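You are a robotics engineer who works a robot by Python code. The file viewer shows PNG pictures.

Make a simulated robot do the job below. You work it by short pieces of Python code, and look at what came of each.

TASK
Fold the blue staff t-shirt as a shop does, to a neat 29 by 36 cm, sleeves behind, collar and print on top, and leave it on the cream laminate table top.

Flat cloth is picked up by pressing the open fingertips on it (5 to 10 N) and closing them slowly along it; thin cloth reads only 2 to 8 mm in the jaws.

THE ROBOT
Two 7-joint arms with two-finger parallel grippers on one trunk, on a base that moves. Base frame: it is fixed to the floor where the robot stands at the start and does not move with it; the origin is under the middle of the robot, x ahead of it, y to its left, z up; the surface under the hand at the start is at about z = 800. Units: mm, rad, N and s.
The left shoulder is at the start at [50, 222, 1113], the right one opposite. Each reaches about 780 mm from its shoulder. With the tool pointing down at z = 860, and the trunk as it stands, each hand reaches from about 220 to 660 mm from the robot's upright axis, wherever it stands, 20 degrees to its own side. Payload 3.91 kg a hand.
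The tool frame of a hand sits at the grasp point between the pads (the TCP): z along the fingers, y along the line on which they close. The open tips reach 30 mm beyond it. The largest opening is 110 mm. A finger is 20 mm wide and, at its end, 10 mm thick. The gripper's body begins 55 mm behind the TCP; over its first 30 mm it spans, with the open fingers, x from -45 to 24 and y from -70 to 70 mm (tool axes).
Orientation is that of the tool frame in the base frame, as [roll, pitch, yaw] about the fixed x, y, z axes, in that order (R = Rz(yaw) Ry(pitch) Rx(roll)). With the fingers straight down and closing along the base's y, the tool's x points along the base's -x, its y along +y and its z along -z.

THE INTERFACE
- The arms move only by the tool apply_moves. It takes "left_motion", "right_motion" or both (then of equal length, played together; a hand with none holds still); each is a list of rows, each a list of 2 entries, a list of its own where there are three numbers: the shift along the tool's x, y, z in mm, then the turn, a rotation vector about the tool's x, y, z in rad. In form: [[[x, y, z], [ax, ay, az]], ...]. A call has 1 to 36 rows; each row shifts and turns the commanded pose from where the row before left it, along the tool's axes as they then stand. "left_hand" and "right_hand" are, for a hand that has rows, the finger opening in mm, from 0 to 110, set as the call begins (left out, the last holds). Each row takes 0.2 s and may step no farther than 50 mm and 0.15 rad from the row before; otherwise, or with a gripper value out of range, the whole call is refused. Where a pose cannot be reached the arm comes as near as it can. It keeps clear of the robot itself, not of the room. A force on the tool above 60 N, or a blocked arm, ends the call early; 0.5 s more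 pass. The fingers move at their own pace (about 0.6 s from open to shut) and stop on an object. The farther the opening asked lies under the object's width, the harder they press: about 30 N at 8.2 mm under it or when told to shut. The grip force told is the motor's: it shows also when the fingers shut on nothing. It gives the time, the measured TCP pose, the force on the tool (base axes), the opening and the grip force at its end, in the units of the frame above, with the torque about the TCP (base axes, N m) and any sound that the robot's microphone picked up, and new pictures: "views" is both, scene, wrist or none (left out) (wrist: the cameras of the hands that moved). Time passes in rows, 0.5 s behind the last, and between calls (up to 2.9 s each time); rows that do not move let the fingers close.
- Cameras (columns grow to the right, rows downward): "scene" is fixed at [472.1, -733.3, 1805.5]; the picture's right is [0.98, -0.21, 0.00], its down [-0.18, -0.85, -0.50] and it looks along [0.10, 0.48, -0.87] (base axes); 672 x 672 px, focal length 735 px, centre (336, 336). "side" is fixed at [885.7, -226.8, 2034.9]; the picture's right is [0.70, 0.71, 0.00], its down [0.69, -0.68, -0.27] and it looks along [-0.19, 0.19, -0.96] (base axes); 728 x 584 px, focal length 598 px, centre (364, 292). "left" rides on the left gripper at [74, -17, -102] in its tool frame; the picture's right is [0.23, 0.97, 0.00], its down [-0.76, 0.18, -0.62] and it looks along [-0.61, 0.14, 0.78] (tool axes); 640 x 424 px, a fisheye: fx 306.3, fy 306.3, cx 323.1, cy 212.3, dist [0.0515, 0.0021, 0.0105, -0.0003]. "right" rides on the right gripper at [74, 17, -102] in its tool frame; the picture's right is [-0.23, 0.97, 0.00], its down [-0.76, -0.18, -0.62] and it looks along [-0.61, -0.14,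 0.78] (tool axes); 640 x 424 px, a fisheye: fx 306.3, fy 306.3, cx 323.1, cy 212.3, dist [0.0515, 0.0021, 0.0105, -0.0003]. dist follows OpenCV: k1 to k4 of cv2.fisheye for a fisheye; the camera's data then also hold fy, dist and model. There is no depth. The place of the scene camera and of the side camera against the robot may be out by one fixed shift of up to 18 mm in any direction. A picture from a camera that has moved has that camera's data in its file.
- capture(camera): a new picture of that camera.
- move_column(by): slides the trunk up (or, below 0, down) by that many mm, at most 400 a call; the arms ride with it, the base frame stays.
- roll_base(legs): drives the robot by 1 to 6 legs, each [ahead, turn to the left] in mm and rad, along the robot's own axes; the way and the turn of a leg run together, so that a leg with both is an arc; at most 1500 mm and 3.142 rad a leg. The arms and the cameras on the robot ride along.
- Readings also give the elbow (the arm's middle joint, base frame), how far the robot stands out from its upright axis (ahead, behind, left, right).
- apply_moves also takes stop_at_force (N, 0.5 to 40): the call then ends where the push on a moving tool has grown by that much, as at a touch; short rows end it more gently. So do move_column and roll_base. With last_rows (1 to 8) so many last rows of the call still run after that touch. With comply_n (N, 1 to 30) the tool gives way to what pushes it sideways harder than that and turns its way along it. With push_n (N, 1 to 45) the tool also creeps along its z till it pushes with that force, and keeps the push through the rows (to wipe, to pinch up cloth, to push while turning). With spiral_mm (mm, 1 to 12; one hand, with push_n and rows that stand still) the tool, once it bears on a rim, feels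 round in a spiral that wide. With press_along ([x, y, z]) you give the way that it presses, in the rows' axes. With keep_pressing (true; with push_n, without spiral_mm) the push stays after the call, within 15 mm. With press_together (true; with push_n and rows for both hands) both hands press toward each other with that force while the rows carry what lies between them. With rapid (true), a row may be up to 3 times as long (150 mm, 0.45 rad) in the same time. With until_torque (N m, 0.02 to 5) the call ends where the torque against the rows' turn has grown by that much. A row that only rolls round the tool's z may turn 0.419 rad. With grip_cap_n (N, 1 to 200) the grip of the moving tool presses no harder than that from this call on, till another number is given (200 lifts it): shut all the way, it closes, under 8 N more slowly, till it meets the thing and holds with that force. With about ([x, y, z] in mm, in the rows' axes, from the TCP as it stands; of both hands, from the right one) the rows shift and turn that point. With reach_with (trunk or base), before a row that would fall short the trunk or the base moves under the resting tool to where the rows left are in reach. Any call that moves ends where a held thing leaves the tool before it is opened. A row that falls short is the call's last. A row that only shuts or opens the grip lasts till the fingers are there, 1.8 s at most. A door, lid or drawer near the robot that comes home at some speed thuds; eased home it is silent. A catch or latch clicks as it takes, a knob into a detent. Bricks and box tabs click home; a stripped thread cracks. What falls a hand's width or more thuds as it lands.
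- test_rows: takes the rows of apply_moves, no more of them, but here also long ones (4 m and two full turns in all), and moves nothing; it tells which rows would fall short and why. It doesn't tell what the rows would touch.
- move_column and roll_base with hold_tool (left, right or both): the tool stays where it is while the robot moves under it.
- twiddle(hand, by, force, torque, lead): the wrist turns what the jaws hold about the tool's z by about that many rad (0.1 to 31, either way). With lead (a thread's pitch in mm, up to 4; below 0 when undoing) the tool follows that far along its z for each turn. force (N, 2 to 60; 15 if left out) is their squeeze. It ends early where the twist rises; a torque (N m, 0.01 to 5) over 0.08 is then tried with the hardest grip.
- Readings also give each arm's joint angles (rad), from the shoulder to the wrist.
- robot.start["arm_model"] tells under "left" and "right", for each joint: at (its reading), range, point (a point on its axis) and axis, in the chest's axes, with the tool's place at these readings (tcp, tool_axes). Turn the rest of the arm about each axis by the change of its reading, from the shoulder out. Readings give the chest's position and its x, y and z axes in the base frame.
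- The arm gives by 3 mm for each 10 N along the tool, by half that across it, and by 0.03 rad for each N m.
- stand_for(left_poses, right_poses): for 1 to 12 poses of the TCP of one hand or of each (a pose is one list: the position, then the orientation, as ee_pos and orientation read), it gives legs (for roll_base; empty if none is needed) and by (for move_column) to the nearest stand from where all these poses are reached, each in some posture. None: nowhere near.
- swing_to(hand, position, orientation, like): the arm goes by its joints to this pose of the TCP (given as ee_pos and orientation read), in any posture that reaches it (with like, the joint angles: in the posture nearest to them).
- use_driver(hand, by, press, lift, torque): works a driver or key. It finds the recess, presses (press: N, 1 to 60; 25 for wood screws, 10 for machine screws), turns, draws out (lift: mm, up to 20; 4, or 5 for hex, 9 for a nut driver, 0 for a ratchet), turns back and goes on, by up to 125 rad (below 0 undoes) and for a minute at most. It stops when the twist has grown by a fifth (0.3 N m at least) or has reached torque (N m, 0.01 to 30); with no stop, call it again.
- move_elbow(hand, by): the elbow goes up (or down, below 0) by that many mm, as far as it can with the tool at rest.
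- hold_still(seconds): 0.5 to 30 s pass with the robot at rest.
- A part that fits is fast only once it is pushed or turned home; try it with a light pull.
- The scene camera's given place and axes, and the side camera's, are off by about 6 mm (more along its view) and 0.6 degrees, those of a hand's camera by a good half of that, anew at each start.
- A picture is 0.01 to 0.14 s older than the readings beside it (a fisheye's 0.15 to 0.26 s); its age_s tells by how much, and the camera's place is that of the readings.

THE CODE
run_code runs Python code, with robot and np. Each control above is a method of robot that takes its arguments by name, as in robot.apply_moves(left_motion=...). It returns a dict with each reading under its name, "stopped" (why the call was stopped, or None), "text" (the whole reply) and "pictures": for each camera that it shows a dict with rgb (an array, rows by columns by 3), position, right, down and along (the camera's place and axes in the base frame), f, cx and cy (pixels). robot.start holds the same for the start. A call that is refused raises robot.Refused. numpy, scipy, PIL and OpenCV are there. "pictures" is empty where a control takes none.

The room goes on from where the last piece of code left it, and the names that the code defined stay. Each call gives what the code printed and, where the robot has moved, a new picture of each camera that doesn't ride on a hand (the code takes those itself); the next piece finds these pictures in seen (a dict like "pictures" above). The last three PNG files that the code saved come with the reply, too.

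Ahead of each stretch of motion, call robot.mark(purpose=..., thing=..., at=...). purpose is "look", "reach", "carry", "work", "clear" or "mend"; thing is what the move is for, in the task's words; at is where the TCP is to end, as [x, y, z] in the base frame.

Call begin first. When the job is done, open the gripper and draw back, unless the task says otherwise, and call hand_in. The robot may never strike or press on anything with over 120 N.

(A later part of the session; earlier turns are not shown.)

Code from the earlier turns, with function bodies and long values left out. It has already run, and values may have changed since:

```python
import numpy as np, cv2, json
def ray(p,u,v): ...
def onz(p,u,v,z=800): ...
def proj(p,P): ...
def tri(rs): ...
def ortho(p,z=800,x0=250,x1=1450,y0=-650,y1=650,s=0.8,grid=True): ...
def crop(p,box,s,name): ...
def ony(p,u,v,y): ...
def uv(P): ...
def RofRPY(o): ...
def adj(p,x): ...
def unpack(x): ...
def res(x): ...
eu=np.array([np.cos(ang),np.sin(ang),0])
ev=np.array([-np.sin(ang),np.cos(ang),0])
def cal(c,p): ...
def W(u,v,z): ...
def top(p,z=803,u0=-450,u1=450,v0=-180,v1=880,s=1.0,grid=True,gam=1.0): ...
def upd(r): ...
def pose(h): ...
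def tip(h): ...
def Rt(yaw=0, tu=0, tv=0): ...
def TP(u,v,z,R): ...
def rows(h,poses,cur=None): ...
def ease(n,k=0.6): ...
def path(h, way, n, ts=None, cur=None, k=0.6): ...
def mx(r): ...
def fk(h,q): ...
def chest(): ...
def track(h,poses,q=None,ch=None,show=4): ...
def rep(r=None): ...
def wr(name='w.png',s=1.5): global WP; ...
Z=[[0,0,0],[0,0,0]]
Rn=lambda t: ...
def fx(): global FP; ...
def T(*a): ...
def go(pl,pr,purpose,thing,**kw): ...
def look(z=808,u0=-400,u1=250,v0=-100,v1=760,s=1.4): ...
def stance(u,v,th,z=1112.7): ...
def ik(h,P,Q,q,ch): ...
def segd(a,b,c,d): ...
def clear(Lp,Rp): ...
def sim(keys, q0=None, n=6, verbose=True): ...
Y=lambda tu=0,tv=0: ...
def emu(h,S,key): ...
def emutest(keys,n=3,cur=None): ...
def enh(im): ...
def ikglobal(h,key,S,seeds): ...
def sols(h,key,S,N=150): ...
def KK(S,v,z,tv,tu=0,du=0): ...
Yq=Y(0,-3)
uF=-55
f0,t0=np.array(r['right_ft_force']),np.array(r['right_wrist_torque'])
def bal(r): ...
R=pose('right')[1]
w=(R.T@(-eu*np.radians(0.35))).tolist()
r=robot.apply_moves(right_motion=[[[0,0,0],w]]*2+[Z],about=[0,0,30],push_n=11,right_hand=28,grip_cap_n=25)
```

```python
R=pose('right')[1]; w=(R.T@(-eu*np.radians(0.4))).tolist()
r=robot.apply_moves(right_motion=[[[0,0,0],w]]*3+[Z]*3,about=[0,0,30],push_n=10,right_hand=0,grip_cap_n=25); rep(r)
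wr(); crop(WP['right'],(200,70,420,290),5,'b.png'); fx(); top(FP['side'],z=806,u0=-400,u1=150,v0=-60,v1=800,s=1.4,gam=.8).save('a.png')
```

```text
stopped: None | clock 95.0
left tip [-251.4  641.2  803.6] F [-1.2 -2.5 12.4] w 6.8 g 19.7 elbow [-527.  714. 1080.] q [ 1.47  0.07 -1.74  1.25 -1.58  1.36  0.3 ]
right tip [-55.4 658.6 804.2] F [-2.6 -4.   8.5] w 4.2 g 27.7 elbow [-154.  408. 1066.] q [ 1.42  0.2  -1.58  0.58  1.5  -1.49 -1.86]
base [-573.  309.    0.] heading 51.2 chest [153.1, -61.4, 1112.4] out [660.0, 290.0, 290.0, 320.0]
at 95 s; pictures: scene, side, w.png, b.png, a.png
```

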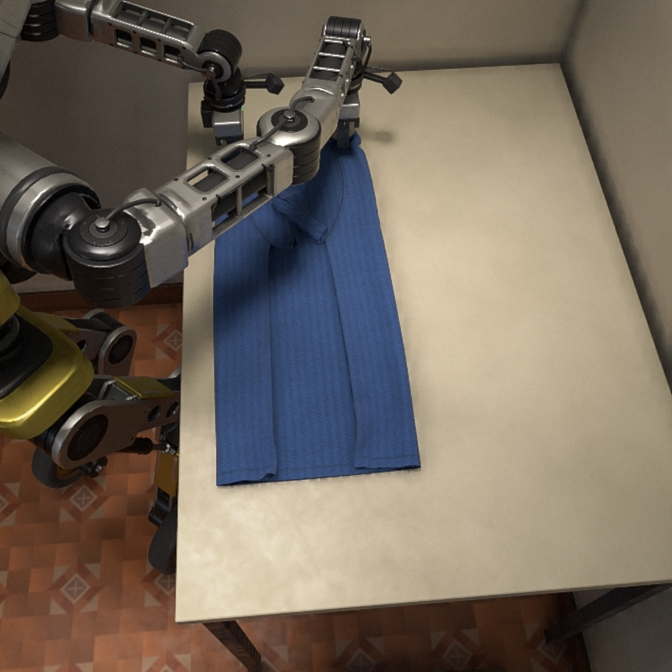

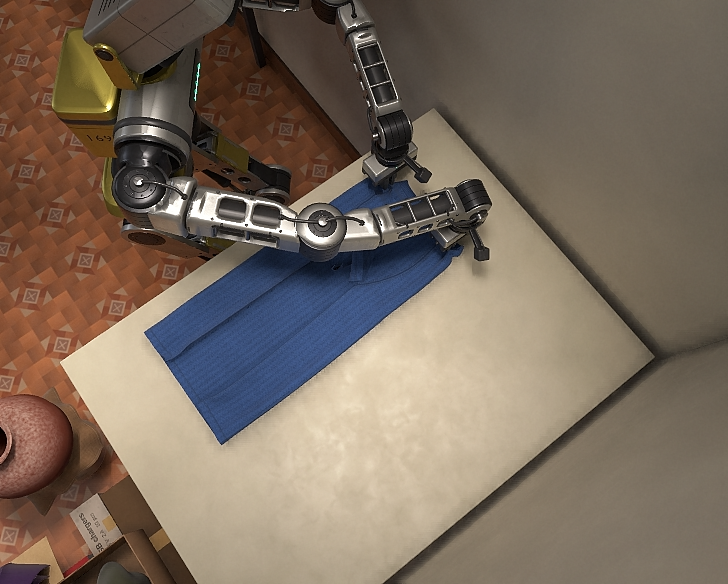

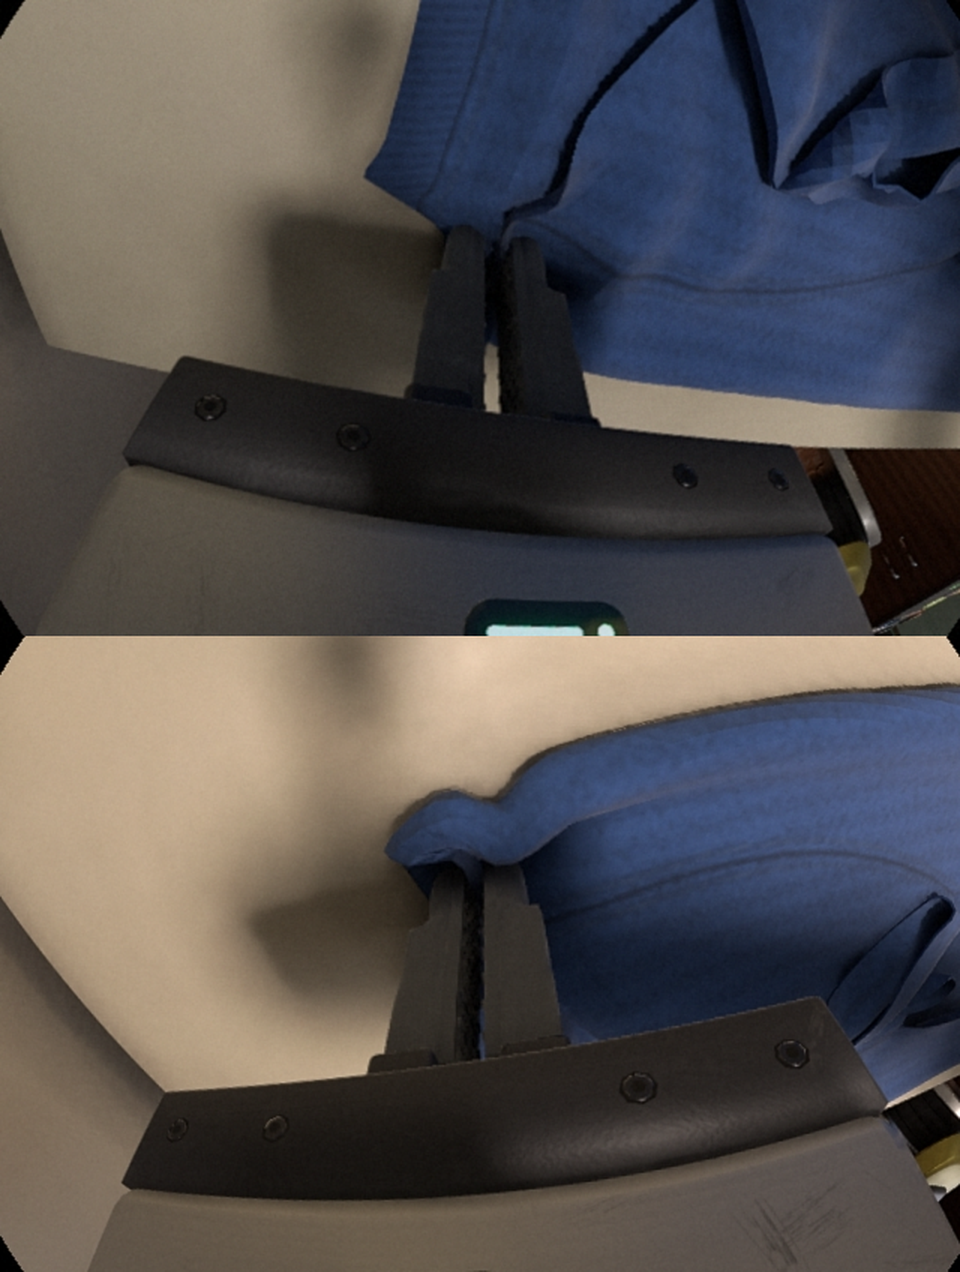

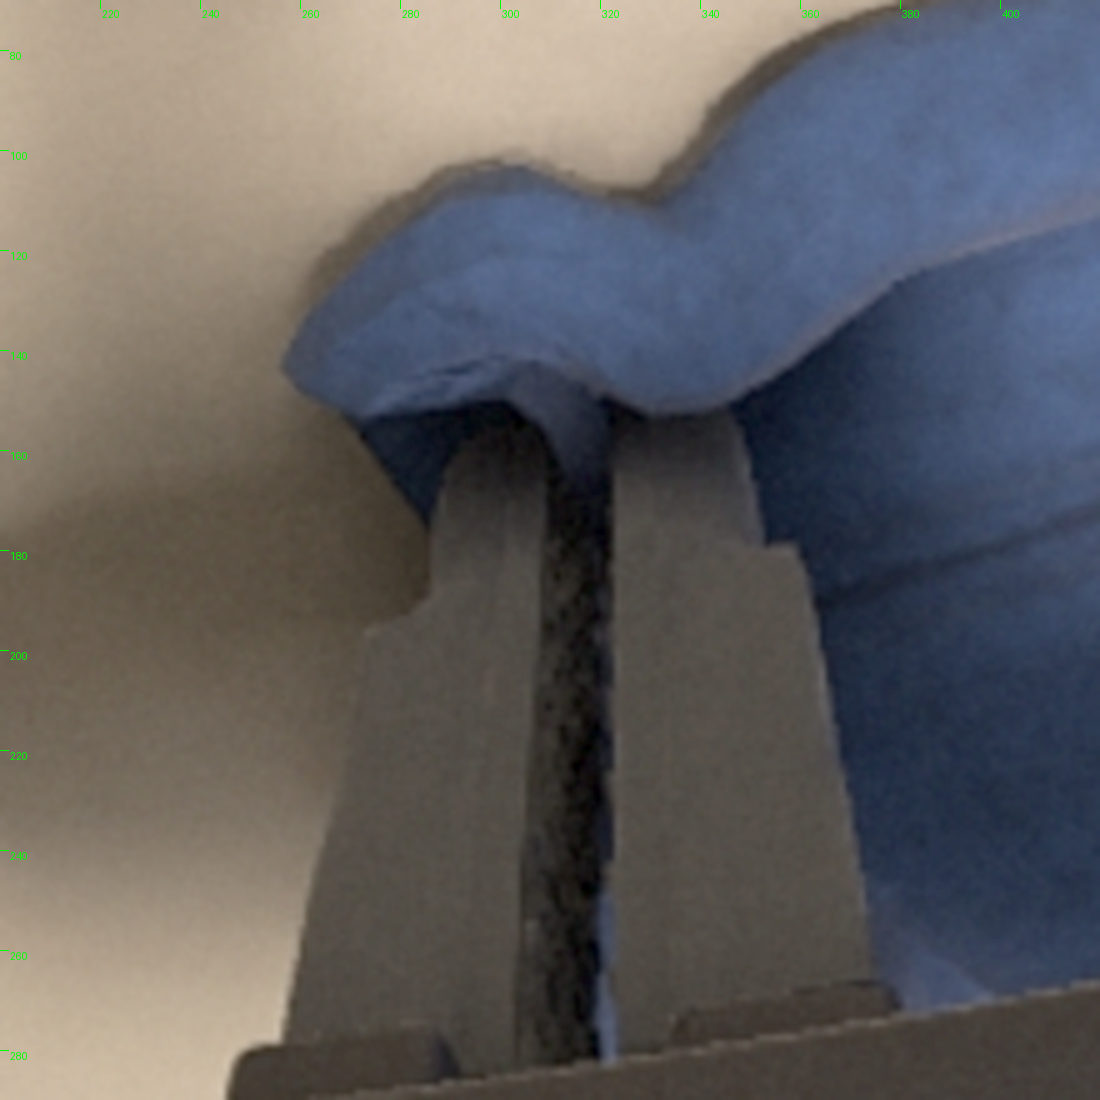

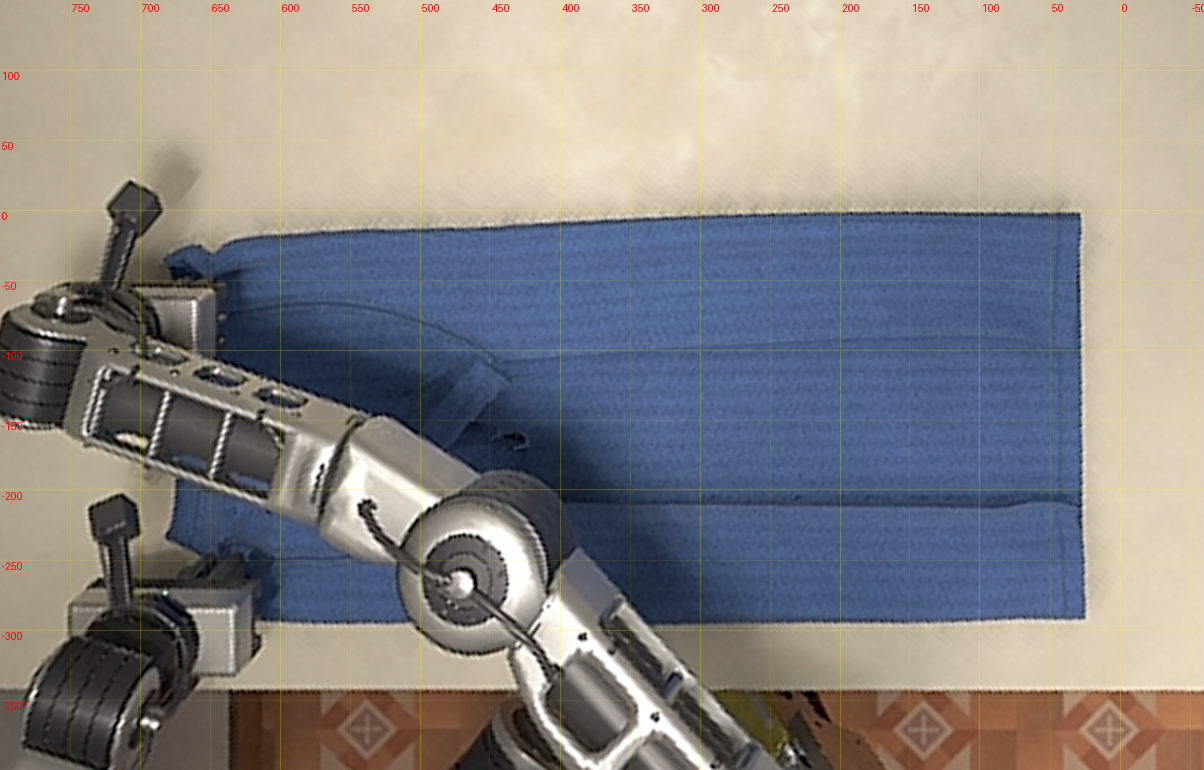

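```python
uN,uF=-251,-54
ts=[.1,.38,1]
pl=path('left',[(uN,668,826,Y(0,2)),(uN,703,905,Y(0,14)),(uN,742,1088,Y(0,31))],24,ts=ts)
pr=path('right',[(uF,671,826,Y(0,2)),(uF,703,905,Y(0,14)),(uF,742,1088,Y(0,31))],24,ts=ts)
r=go(pl,pr,'work','blue staff t-shirt (lift the collar end for the half fold)')
fx(); wr(); top(FP['side'],z=806,u0=-400,u1=150,v0=0,v1=860,s=1.4,gam=.8).save('a.png'); crop(FP['scene'],(170,0,450,380),3,'b.png')
```

```text
L (np.float64(15.9), np.float64(0.038))
left 6 err 0 [ 1.62  0.08 -1.75  1.26 -1.61  1.46  0.3 ] elbow [-531.  717. 1123.] wrist [-251.  658. 1082.]
left 13 err 0 [ 1.83  0.06 -1.73  1.27 -1.62  1.62  0.28] elbow [-533.  707. 1186.] wrist [-251.  645. 1177.]
left 20 err 0 [ 2.    0.02 -1.7   1.18 -1.63  1.74  0.19] elbow [-534.  686. 1233.] wrist [-251.  633. 1258.]
left 23 err 0 [ 2.03  0.01 -1.7   1.15 -1.63  1.76  0.16] elbow [-533.  679. 1244.] wrist [-251.  629. 1276.]
R (np.float64(15.9), np.float64(0.038))
right 6 err 0 [ 1.49  0.33 -1.51  0.82  1.52 -1.41 -1.76] elbow [-127.  378. 1091.] wrist [ -54.  657. 1082.]
right 13 err 0 [ 1.62  0.38 -1.41  0.89  1.55 -1.39 -1.73] elbow [-120.  367. 1131.] wrist [ -54.  645. 1177.]
right 20 err 0 [ 1.74  0.36 -1.34  0.84  1.59 -1.4  -1.75] elbow [-125.  368. 1167.] wrist [ -54.  633. 1258.]
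right 23 err 0 [ 1.77  0.35 -1.32  0.82  1.6  -1.4  -1.76] elbow [-128.  368. 1175.] wrist [ -54.  629. 1276.]
every row is in reach
stopped: None | clock 100.4
left tip [-250.4  743.2 1083.7] F [-0.4 -2.5  2.6] w 6.2 g 18.3 elbow [-533.  682. 1241.] q [ 2.03  0.01 -1.7   1.16 -1.64  1.76  0.17]
right tip [ -54.7  742.5 1081.6] F [ 1.8 -0.9 -0.2] w 3.9 g 26.3 elbow [-126.  369. 1172.] q [ 1.76  0.36 -1.32  0.84  1.59 -1.4  -1.75]
base [-573.  309.    0.] heading 51.2 chest [154.5, -60.6, 1111.8] out [680.0, 290.0, 290.0, 380.0]
at 100 s; pictures: scene, side, w.png, a.png, b.png
```

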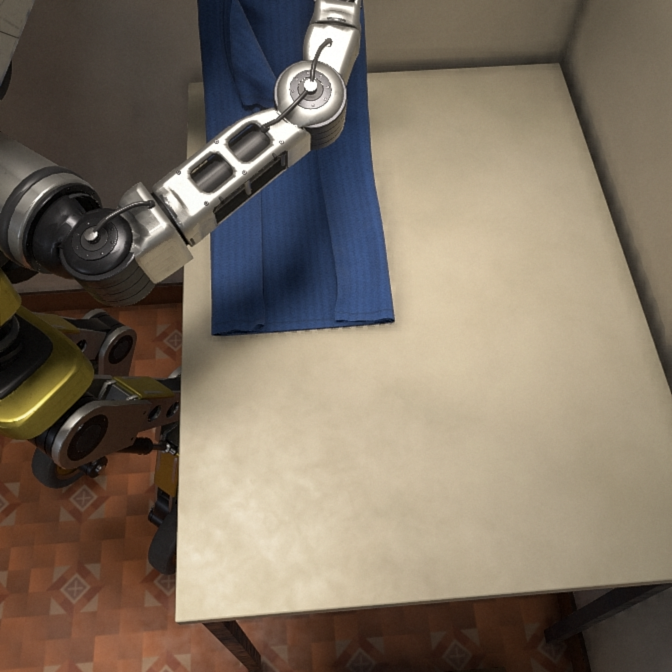

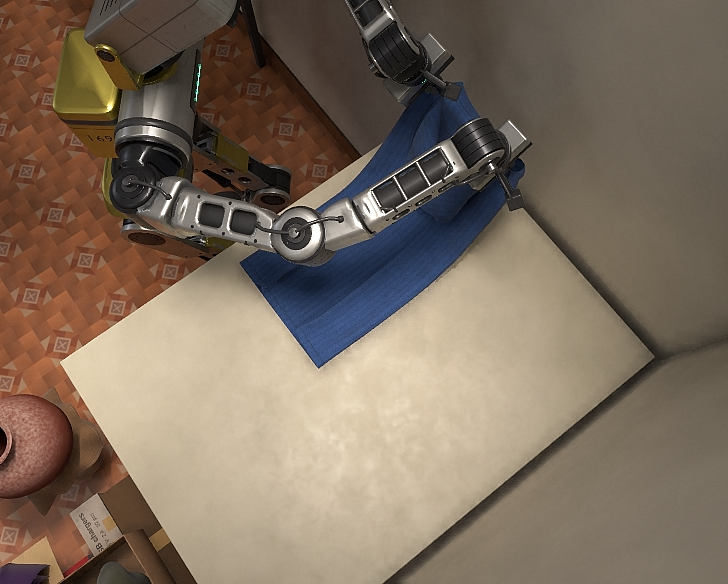

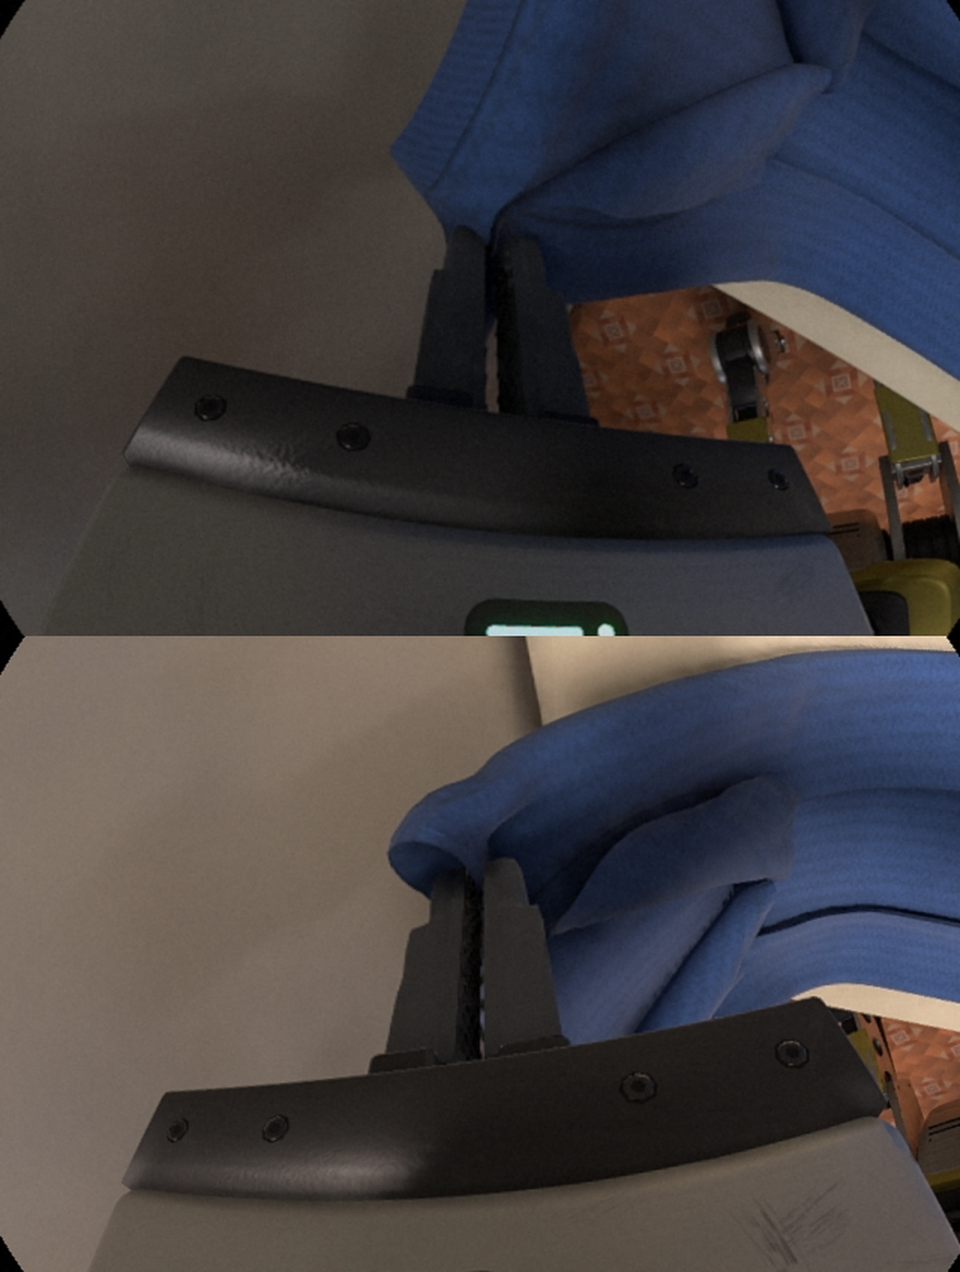

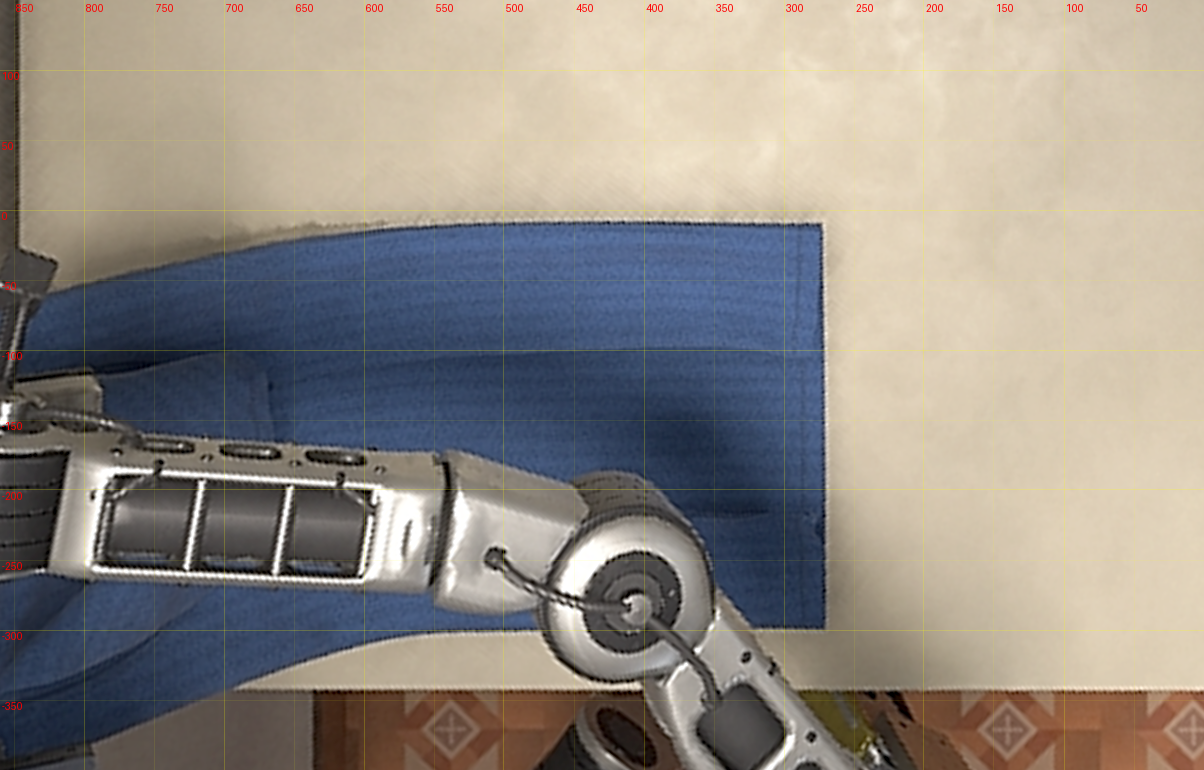

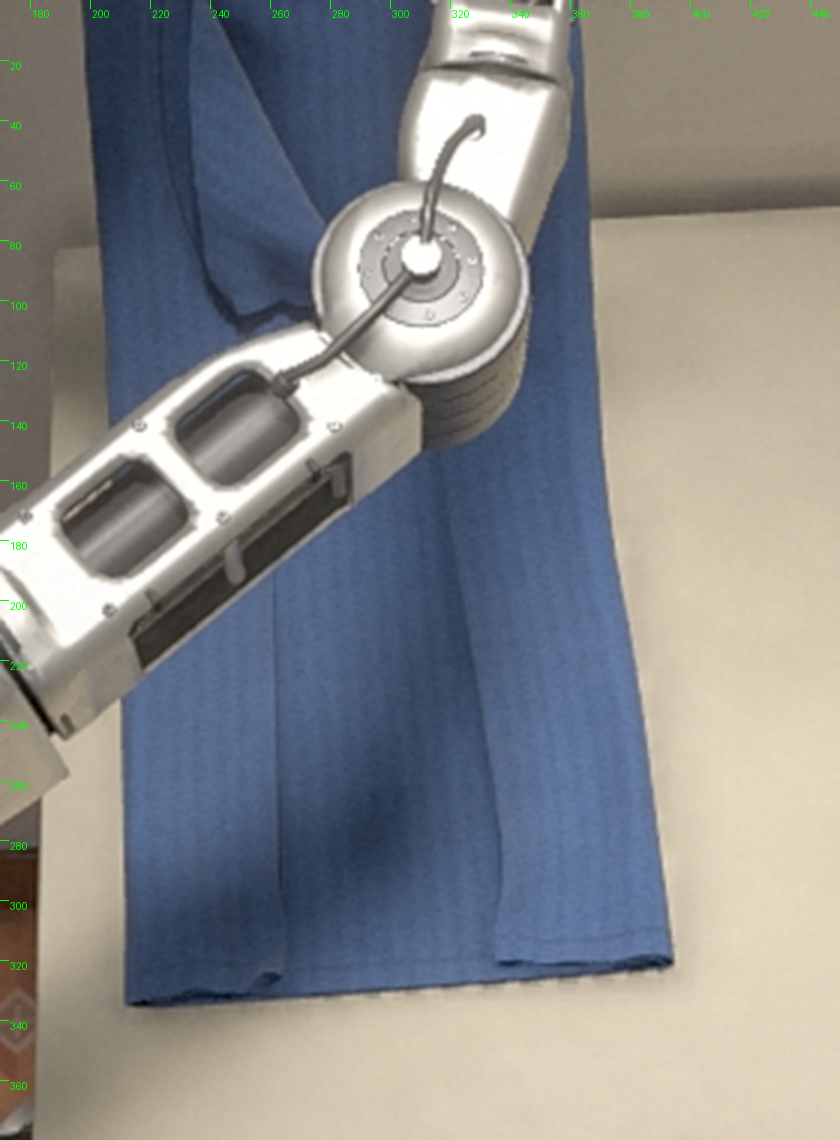

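```python
S2=(-573,309,51.2); S3=(-573,309,15)
keys=[KK(S2,743,1083,31),KK(S2,776,1104,38),KK(S2,690,1112,38),KK(S2,610,1052,37),KK(S3,610,1052,37),
      KK(S3,500,955,36),KK(S3,371,835,35),KK(S3,362,822,0),KK(S3,300,820,0),KK(S3,270,880,0)]
sim(keys);
print(emutest(keys[:8],n=4))
```

```text
(-573, 309, 51.2) (-251, 776, 1104) err [0. 0.] clr [189, 301] maxElv 685 
   L [ 2.06  0.01 -1.75  1.13 -1.72  1.75  0.12] [-535.  682. 1249.] 
   R [ 1.77  0.31 -1.28  0.76  1.59 -1.3  -1.79] [-134.  383. 1174.]
(-573, 309, 51.2) (-251, 690, 1112) err [0. 1.] clr [192, 295] maxElv 679 
   L [ 2.11 -0.09 -1.68  1.24 -1.64  1.86  0.31] [-521.  656. 1263.] 
   R [ 1.75  0.65 -1.26  1.25  1.61 -1.35 -1.62] [ -87.  295. 1162.]
(-573, 309, 51.2) (-251, 610, 1052) err [0. 1.] clr [196, 287] maxElv 654 
   L [ 2.05 -0.21 -1.67  1.38 -1.6   1.86  0.59] [-492.  636. 1244.] 
   R [ 1.62  0.96 -1.26  1.64  1.62 -1.28 -1.56] [ -71.  207. 1128.]
(-573, 309, 15) (-251, 610, 1052) err [0. 0.] clr [168, 292] maxElv 718 
   L [ 2.21  0.51 -1.89  1.98 -1.37  1.96  1.03] [-405.  718. 1269.] 
   R [ 1.69 -0.14 -1.26  0.67  1.72 -1.27 -2.07] [-204.  242. 1153.]
(-573, 309, 15) (-251, 500, 955) err [0. 0.] clr [174, 278] maxElv 707 
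   L [ 2.01  0.15 -1.91  1.91 -1.35  1.81  1.37] [-326.  631. 1232.] 
   R [ 1.47  0.32 -1.33  1.3   1.64 -1.15 -1.95] [-170.  110. 1087.]
(-573, 309, 15) (-251, 371, 835) err [0. 0.] clr [169, 260] maxElv 610 
   L [ 1.72 -0.32 -2.01  1.52 -1.43  1.7   1.51] [-288.  500. 1144.] 
   R [ 1.21  0.69 -1.37  1.55  1.62 -1.   -2.14] [-202.   -3. 1032.]
(-573, 309, 15) (-251, 362, 822) err [0. 0.] clr [172, 263] maxElv 632 
   L [ 1.65  0.13 -1.89  1.87 -1.58  1.26  1.46] [-300.  632. 1131.] 
   R [ 1.44  0.35 -1.6   1.3   1.47 -1.47 -1.92] [-171.  100. 1074.]
(-573, 309, 15) (-251, 300, 820) err [0. 0.] clr [178, 269] maxElv 623 
   L [ 1.63 -0.07 -1.86  1.72 -1.56  1.28  1.52] [-287.  574. 1123.] 
   R [ 1.43  0.55 -1.6   1.47  1.46 -1.45 -1.95] [-179.   42. 1076.]
(-573, 309, 15) (-251, 270, 880) err [0. 0.] clr [176, 251] maxElv 571 
   L [ 1.72 -0.14 -1.73  1.66 -1.44  1.38  1.51] [-287.  552. 1152.] 
   R [ 1.53  0.65 -1.56  1.56  1.54 -1.56 -1.97] [-185.   12. 1103.]
every row is in reach
at 101 s; pictures: scene, side
```

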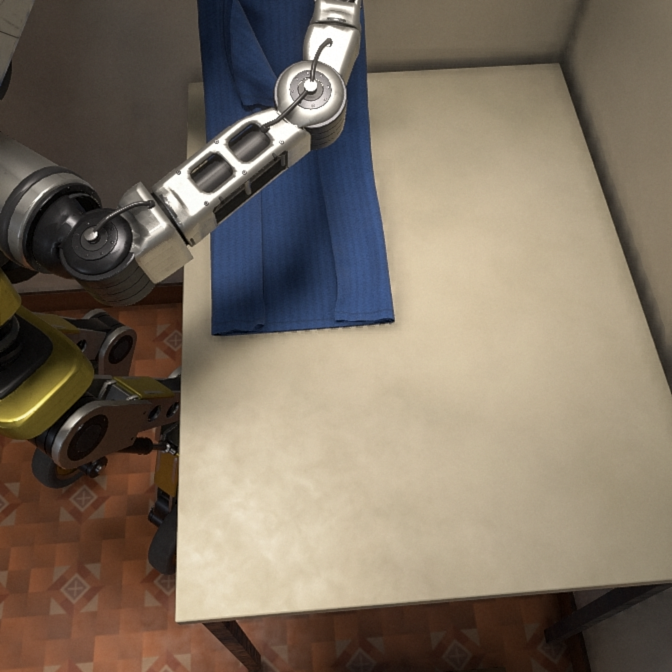

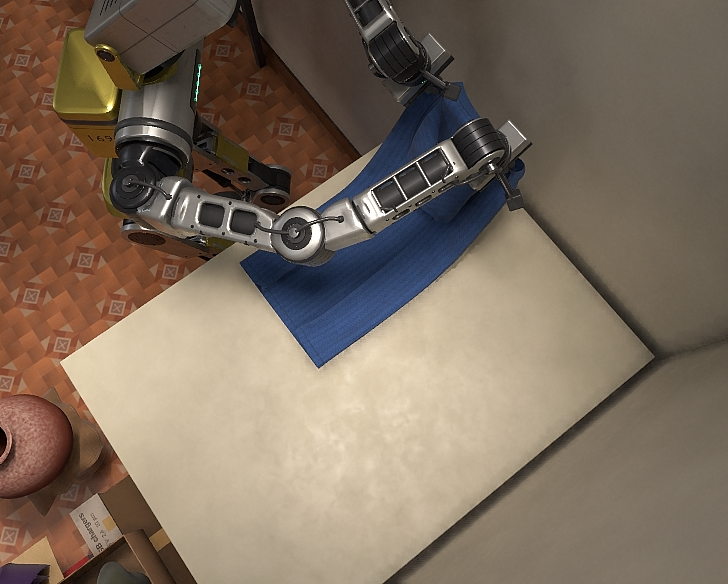

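```python
ts=[.25,.62,1]
wp=[(775,1104,38),(690,1098,38),(612,1050,37)]
pl=path('left',[(uN,v,z,Y(0,t)) for v,z,t in wp],20,ts=ts); pr=path('right',[(uF,v,z,Y(0,t)) for v,z,t in wp],20,ts=ts)
r=go(pl,pr,'work','blue staff t-shirt (fold the collar end over)')
fx(); wr(); top(FP['side'],z=806,u0=-400,u1=150,v0=0,v1=860,s=1.4,gam=.8).save('a.png'); crop(FP['scene'],(170,0,450,380),3,'b.png')
```

```text
L (np.float64(19.6), np.float64(0.028))
left 6 err 0 [ 2.06  0.01 -1.74  1.14 -1.72  1.75  0.13] elbow [-535.  679. 1249.] wrist [-251.  635. 1277.]
left 13 err 0 [ 2.09 -0.11 -1.67  1.31 -1.63  1.86  0.41] elbow [-513.  650. 1256.] wrist [-251.  528. 1263.]
left 19 err 0 [ 2.05 -0.19 -1.67  1.39 -1.6   1.86  0.58] elbow [-493.  636. 1242.] wrist [-251.  479. 1226.]
R (np.float64(19.6), np.float64(0.029))
right 6 err 0 [ 1.77  0.32 -1.28  0.77  1.59 -1.3  -1.78] elbow [-132.  377. 1174.] wrist [ -54.  635. 1277.]
right 13 err 0 [ 1.7   0.75 -1.26  1.4   1.61 -1.32 -1.58] elbow [ -77.  264. 1148.] wrist [ -54.  528. 1263.]
right 19 err 0 [ 1.62  0.94 -1.27  1.63  1.61 -1.27 -1.55] elbow [ -69.  208. 1127.] wrist [ -54.  479. 1226.]
every row is in reach
stopped: None | clock 105.8
left tip [-250.9  611.8 1048.9] F [-0.1 -1.7  3. ] w 6.2 g 17.4 elbow [-497.  622. 1265.] q [ 2.15 -0.21 -1.78  1.39 -1.49  1.76  0.58]
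right tip [ -54.2  612.2 1049.5] F [0.9 0.5 0.3] w 3.9 g 26.6 elbow [ -69.  208. 1126.] q [ 1.61  0.94 -1.26  1.63  1.61 -1.27 -1.55]
base [-573.  309.    0.] heading 51.2 chest [154.4, -60.6, 1112.3] out [580.0, 290.0, 290.0, 520.0]
at 106 s; pictures: scene, side, w.png, a.png, b.png
```

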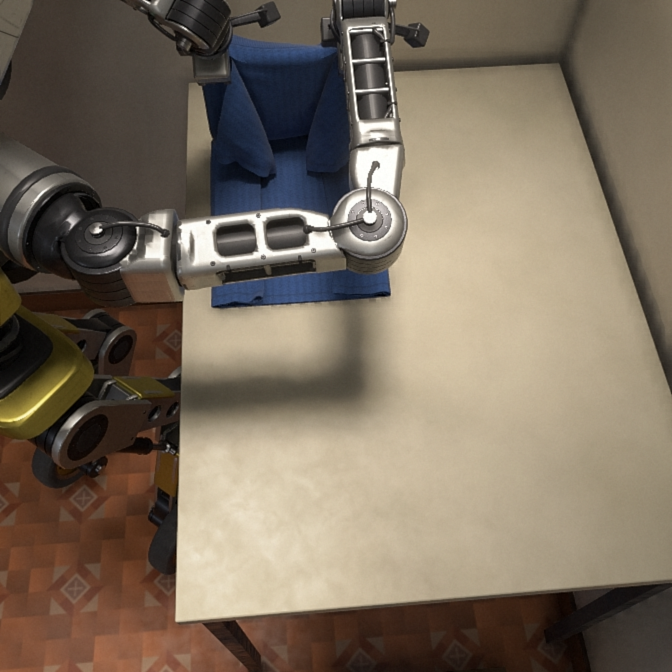

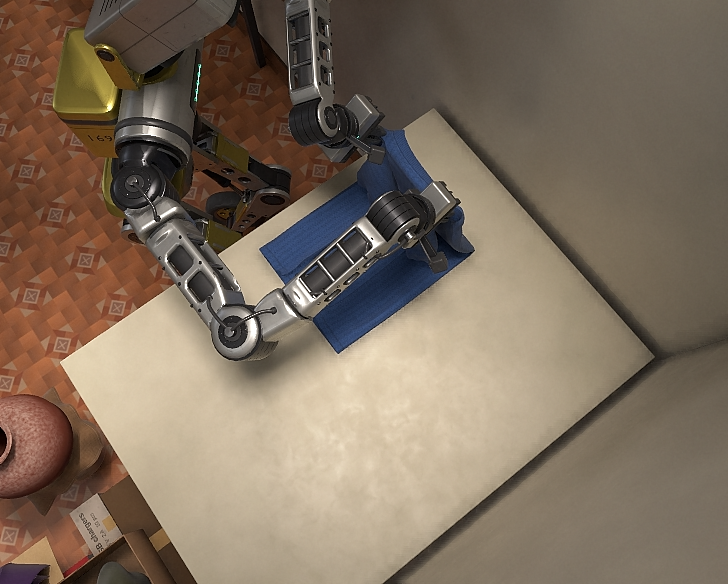

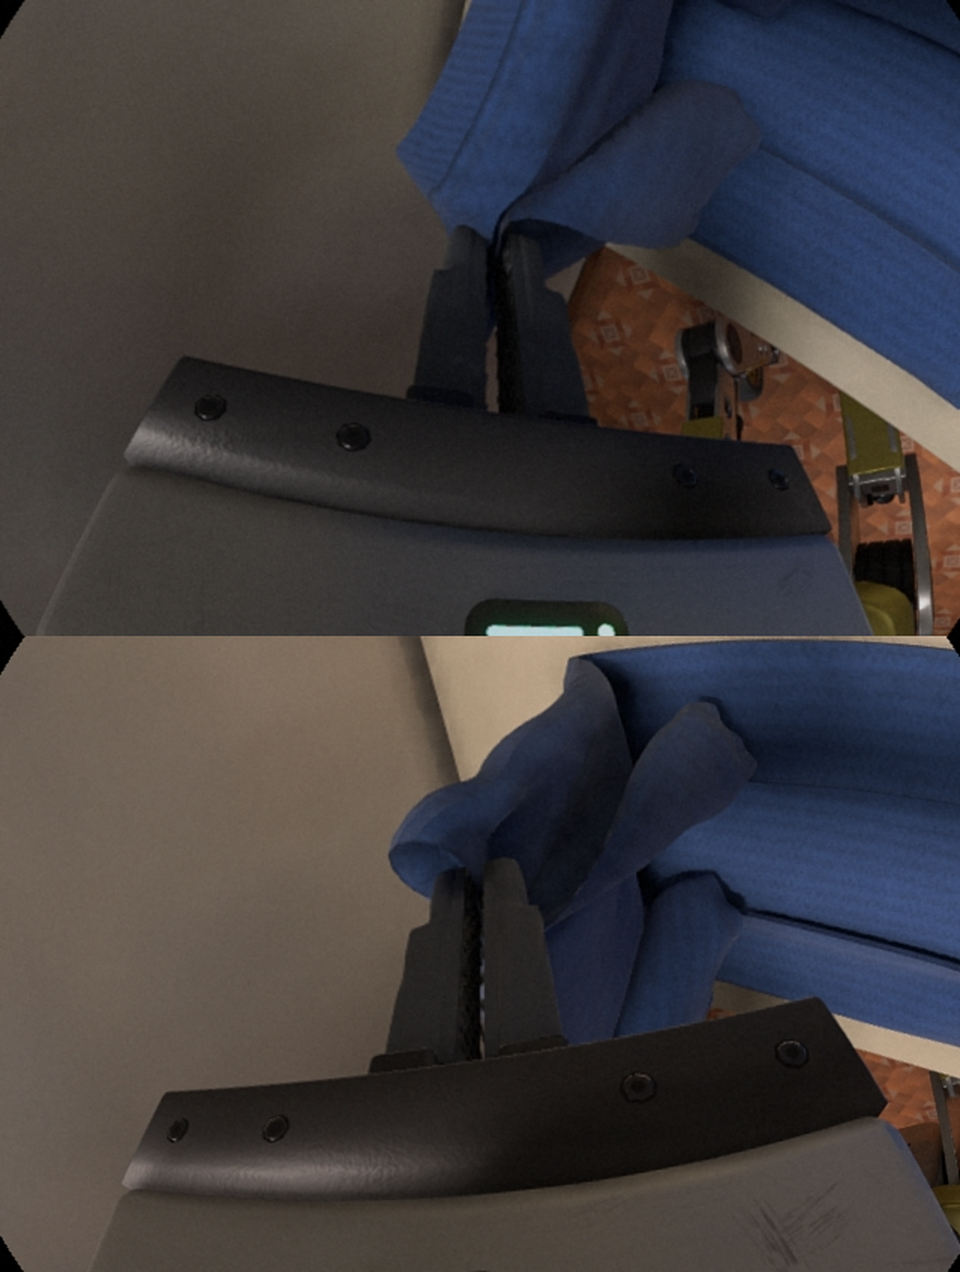

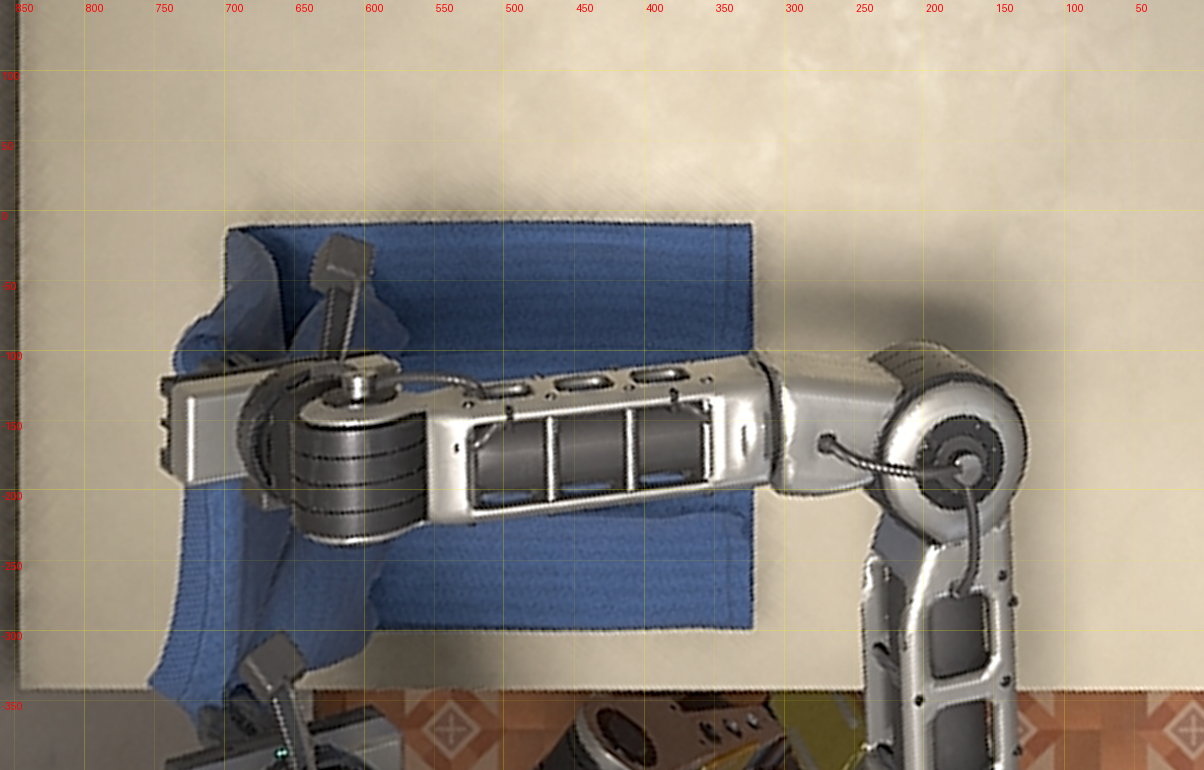

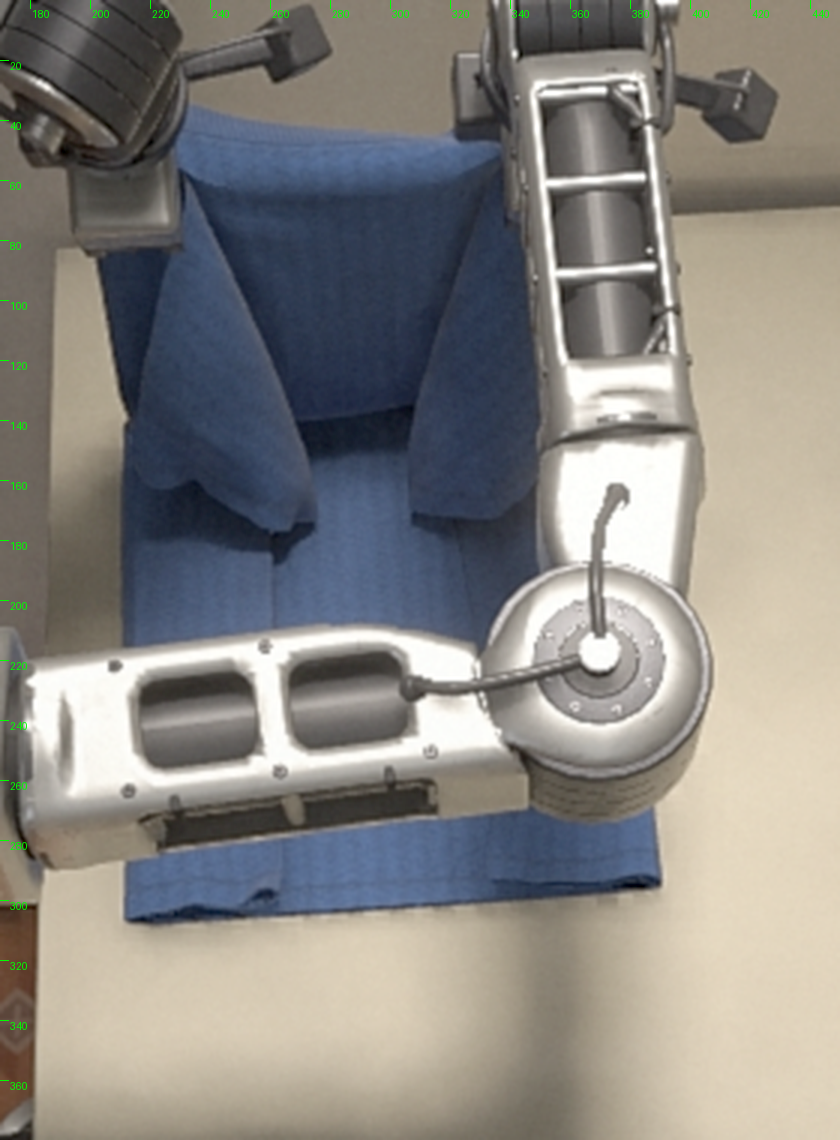

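```python
crop(WP['right'],(230,0,530,220),4,'a.png'); crop(FP['side'],(330,100,500,290),6,'b.png')
print([ (z,uv(onz(FP['side'],474,252,z)).round(),uv(onz(WP['right'],380,15,z)).round()) for z in (804,812,820,830,845)])
```

```text
[(804, array([-12., 694., 804.]), array([ -9., 703., 804.])), (812, array([-11., 691., 812.]), array([ -8., 699., 812.])), (820, array([-10., 688., 820.]), array([ -7., 695., 820.])), (830, array([ -8., 684., 830.]), array([ -7., 689., 830.])), (845, array([ -6., 679., 845.]), array([ -5., 681., 845.]))]
at 106 s; pictures: a.png, b.png
```

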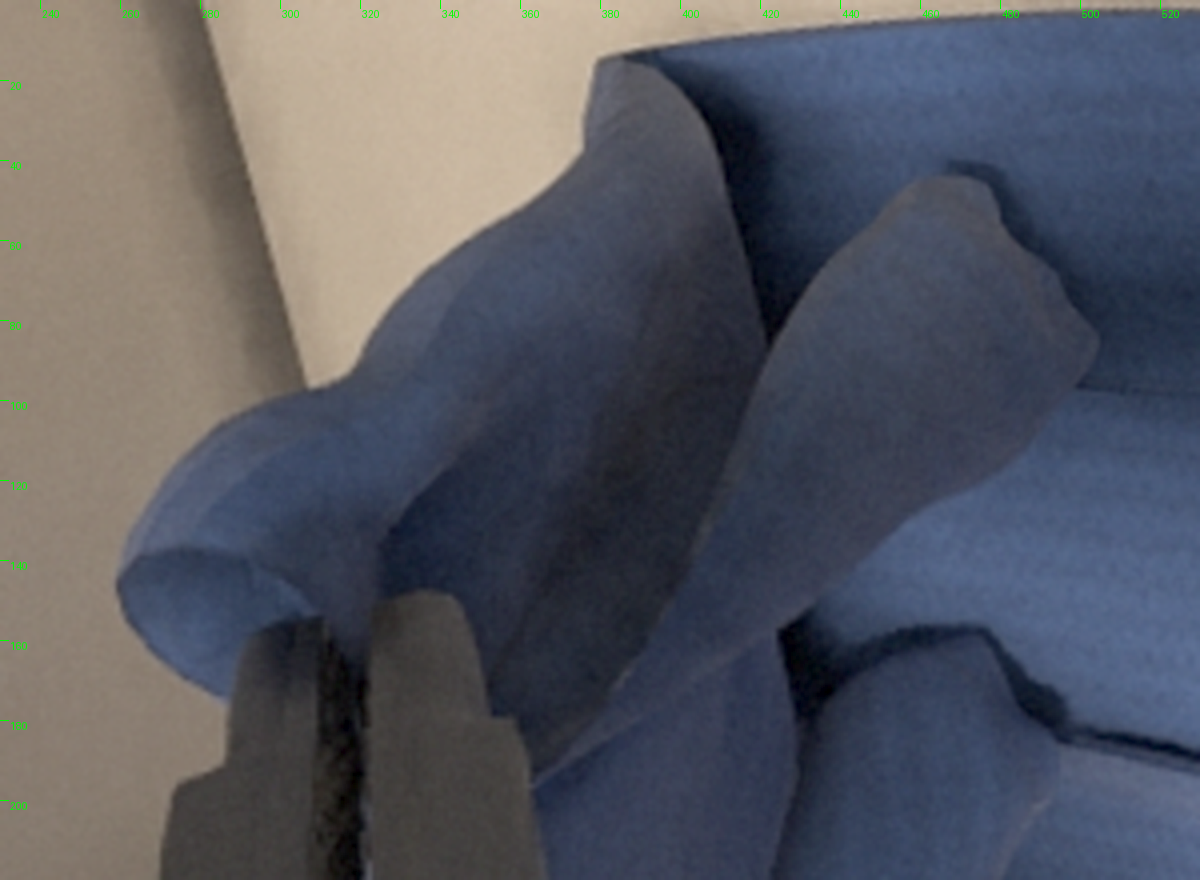

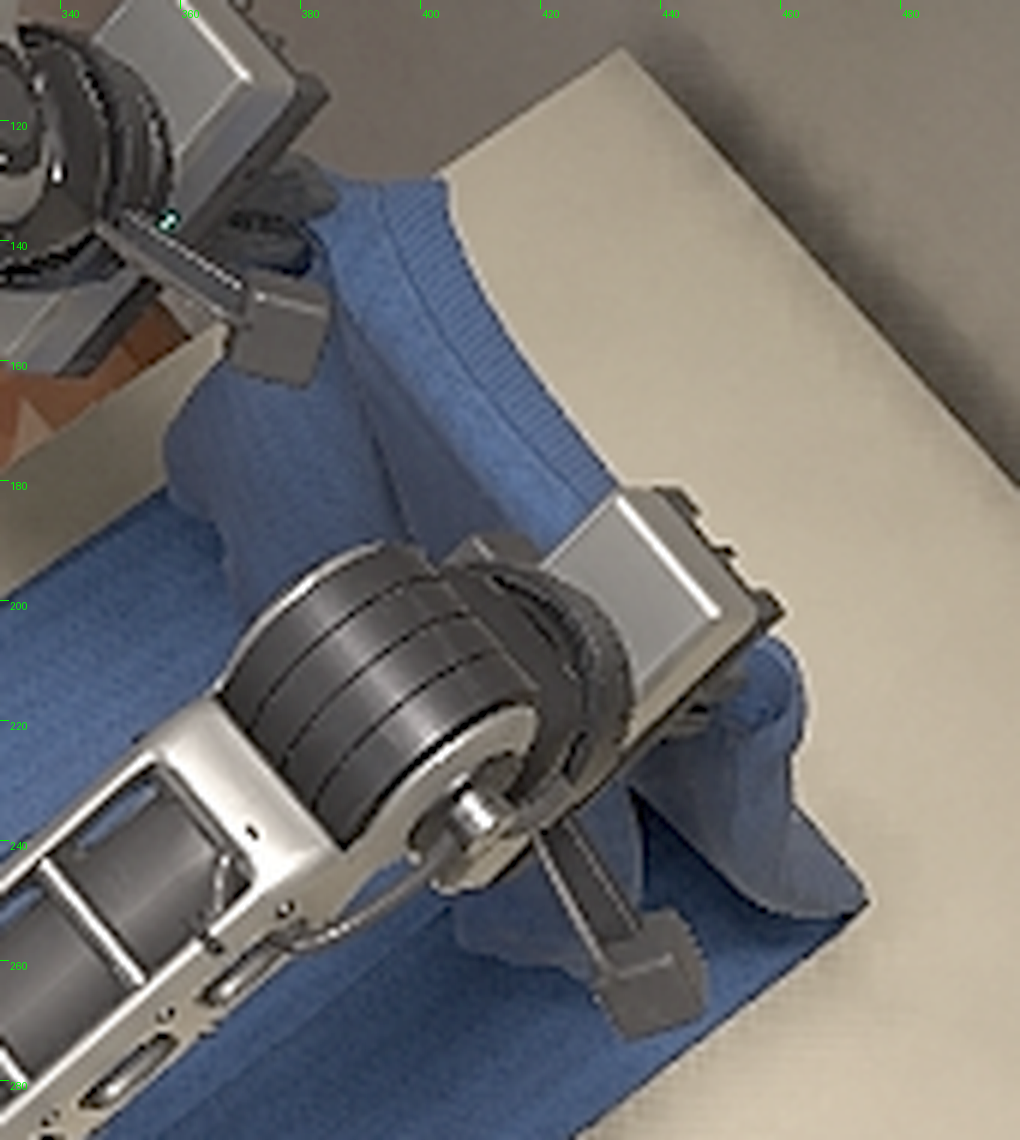

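```python
robot.mark(purpose='work',thing='blue staff t-shirt (turn to follow the half fold)',at=pose('left')[0].round().tolist())
r=robot.roll_base(legs=[[0,-0.62]],hold_tool='both'); rep(r)
if r['stopped'] is None:
    wp=[(580,1070,37),(535,1068,37)]; ts=[.52,1]
    pl=path('left',[(uN,v,z,Y(0,t)) for v,z,t in wp],8,ts=ts); pr=path('right',[(uF,v,z,Y(0,t)) for v,z,t in wp],8,ts=ts)
    r=go(pl,pr,'work','blue staff t-shirt (fold the collar end over)')
fx(); wr(); top(FP['side'],z=812,u0=-400,u1=150,v0=0,v1=860,s=1.4,gam=.8).save('a.png'); crop(FP['scene'],(170,0,450,380),3,'b.png')
```

```text
stopped: None | clock 111.8
left tip [-250.6  611.9 1049. ] F [-2.2 -3.3  3.6] w 6.2 g 17.8 elbow [-412.  713. 1277.] q [ 2.25  0.51 -1.94  1.98 -1.36  1.91  1.  ]
right tip [ -54.2  611.9 1049.7] F [ 0.9 -2.2  0.6] w 3.9 g 26.4 elbow [-202.  242. 1152.] q [ 1.68 -0.15 -1.26  0.67  1.71 -1.26 -2.06]
base [-573.  310.    0.] heading 15.3 chest [154.4, -60.6, 1113.1] out [650.0, 290.0, 420.0, 290.0]
L (np.float64(13.5), np.float64(0.003))
left 6 err 0 [ 2.27  0.3  -1.86  1.88 -1.21  1.94  1.11] elbow [-385.  661. 1296.] wrist [-251.  411. 1244.]
left 7 err 0 [ 2.27  0.28 -1.85  1.87 -1.2   1.94  1.13] elbow [-382.  655. 1296.] wrist [-251.  402. 1244.]
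R (np.float64(13.5), np.float64(0.001))
right 6 err 0 [ 1.67  0.13 -1.25  1.04  1.72 -1.31 -1.94] elbow [-174.  166. 1150.] wrist [ -54.  411. 1244.]
right 7 err 0 [ 1.67  0.16 -1.25  1.08  1.72 -1.31 -1.94] elbow [-172.  157. 1148.] wrist [ -54.  403. 1244.]
every row is in reach
stopped: None | clock 114.4
left tip [-251.3  535.3 1068. ] F [-1.7 -1.5  4.2] w 6.2 g 18.0 elbow [-402.  635. 1327.] q [ 2.41  0.23 -2.    1.87 -1.11  1.8   1.06]
right tip [ -54.3  534.6 1068.5] F [ 0.5 -1.5  1.1] w 3.9 g 26.5 elbow [-172.  156. 1147.] q [ 1.66  0.16 -1.24  1.08  1.71 -1.31 -1.93]
base [-573.  310.    0.] heading 15.3 chest [154.4, -60.6, 1113.1] out [630.0, 290.0, 330.0, 320.0]
at 115 s; pictures: scene, side, w.png, a.png, b.png
```

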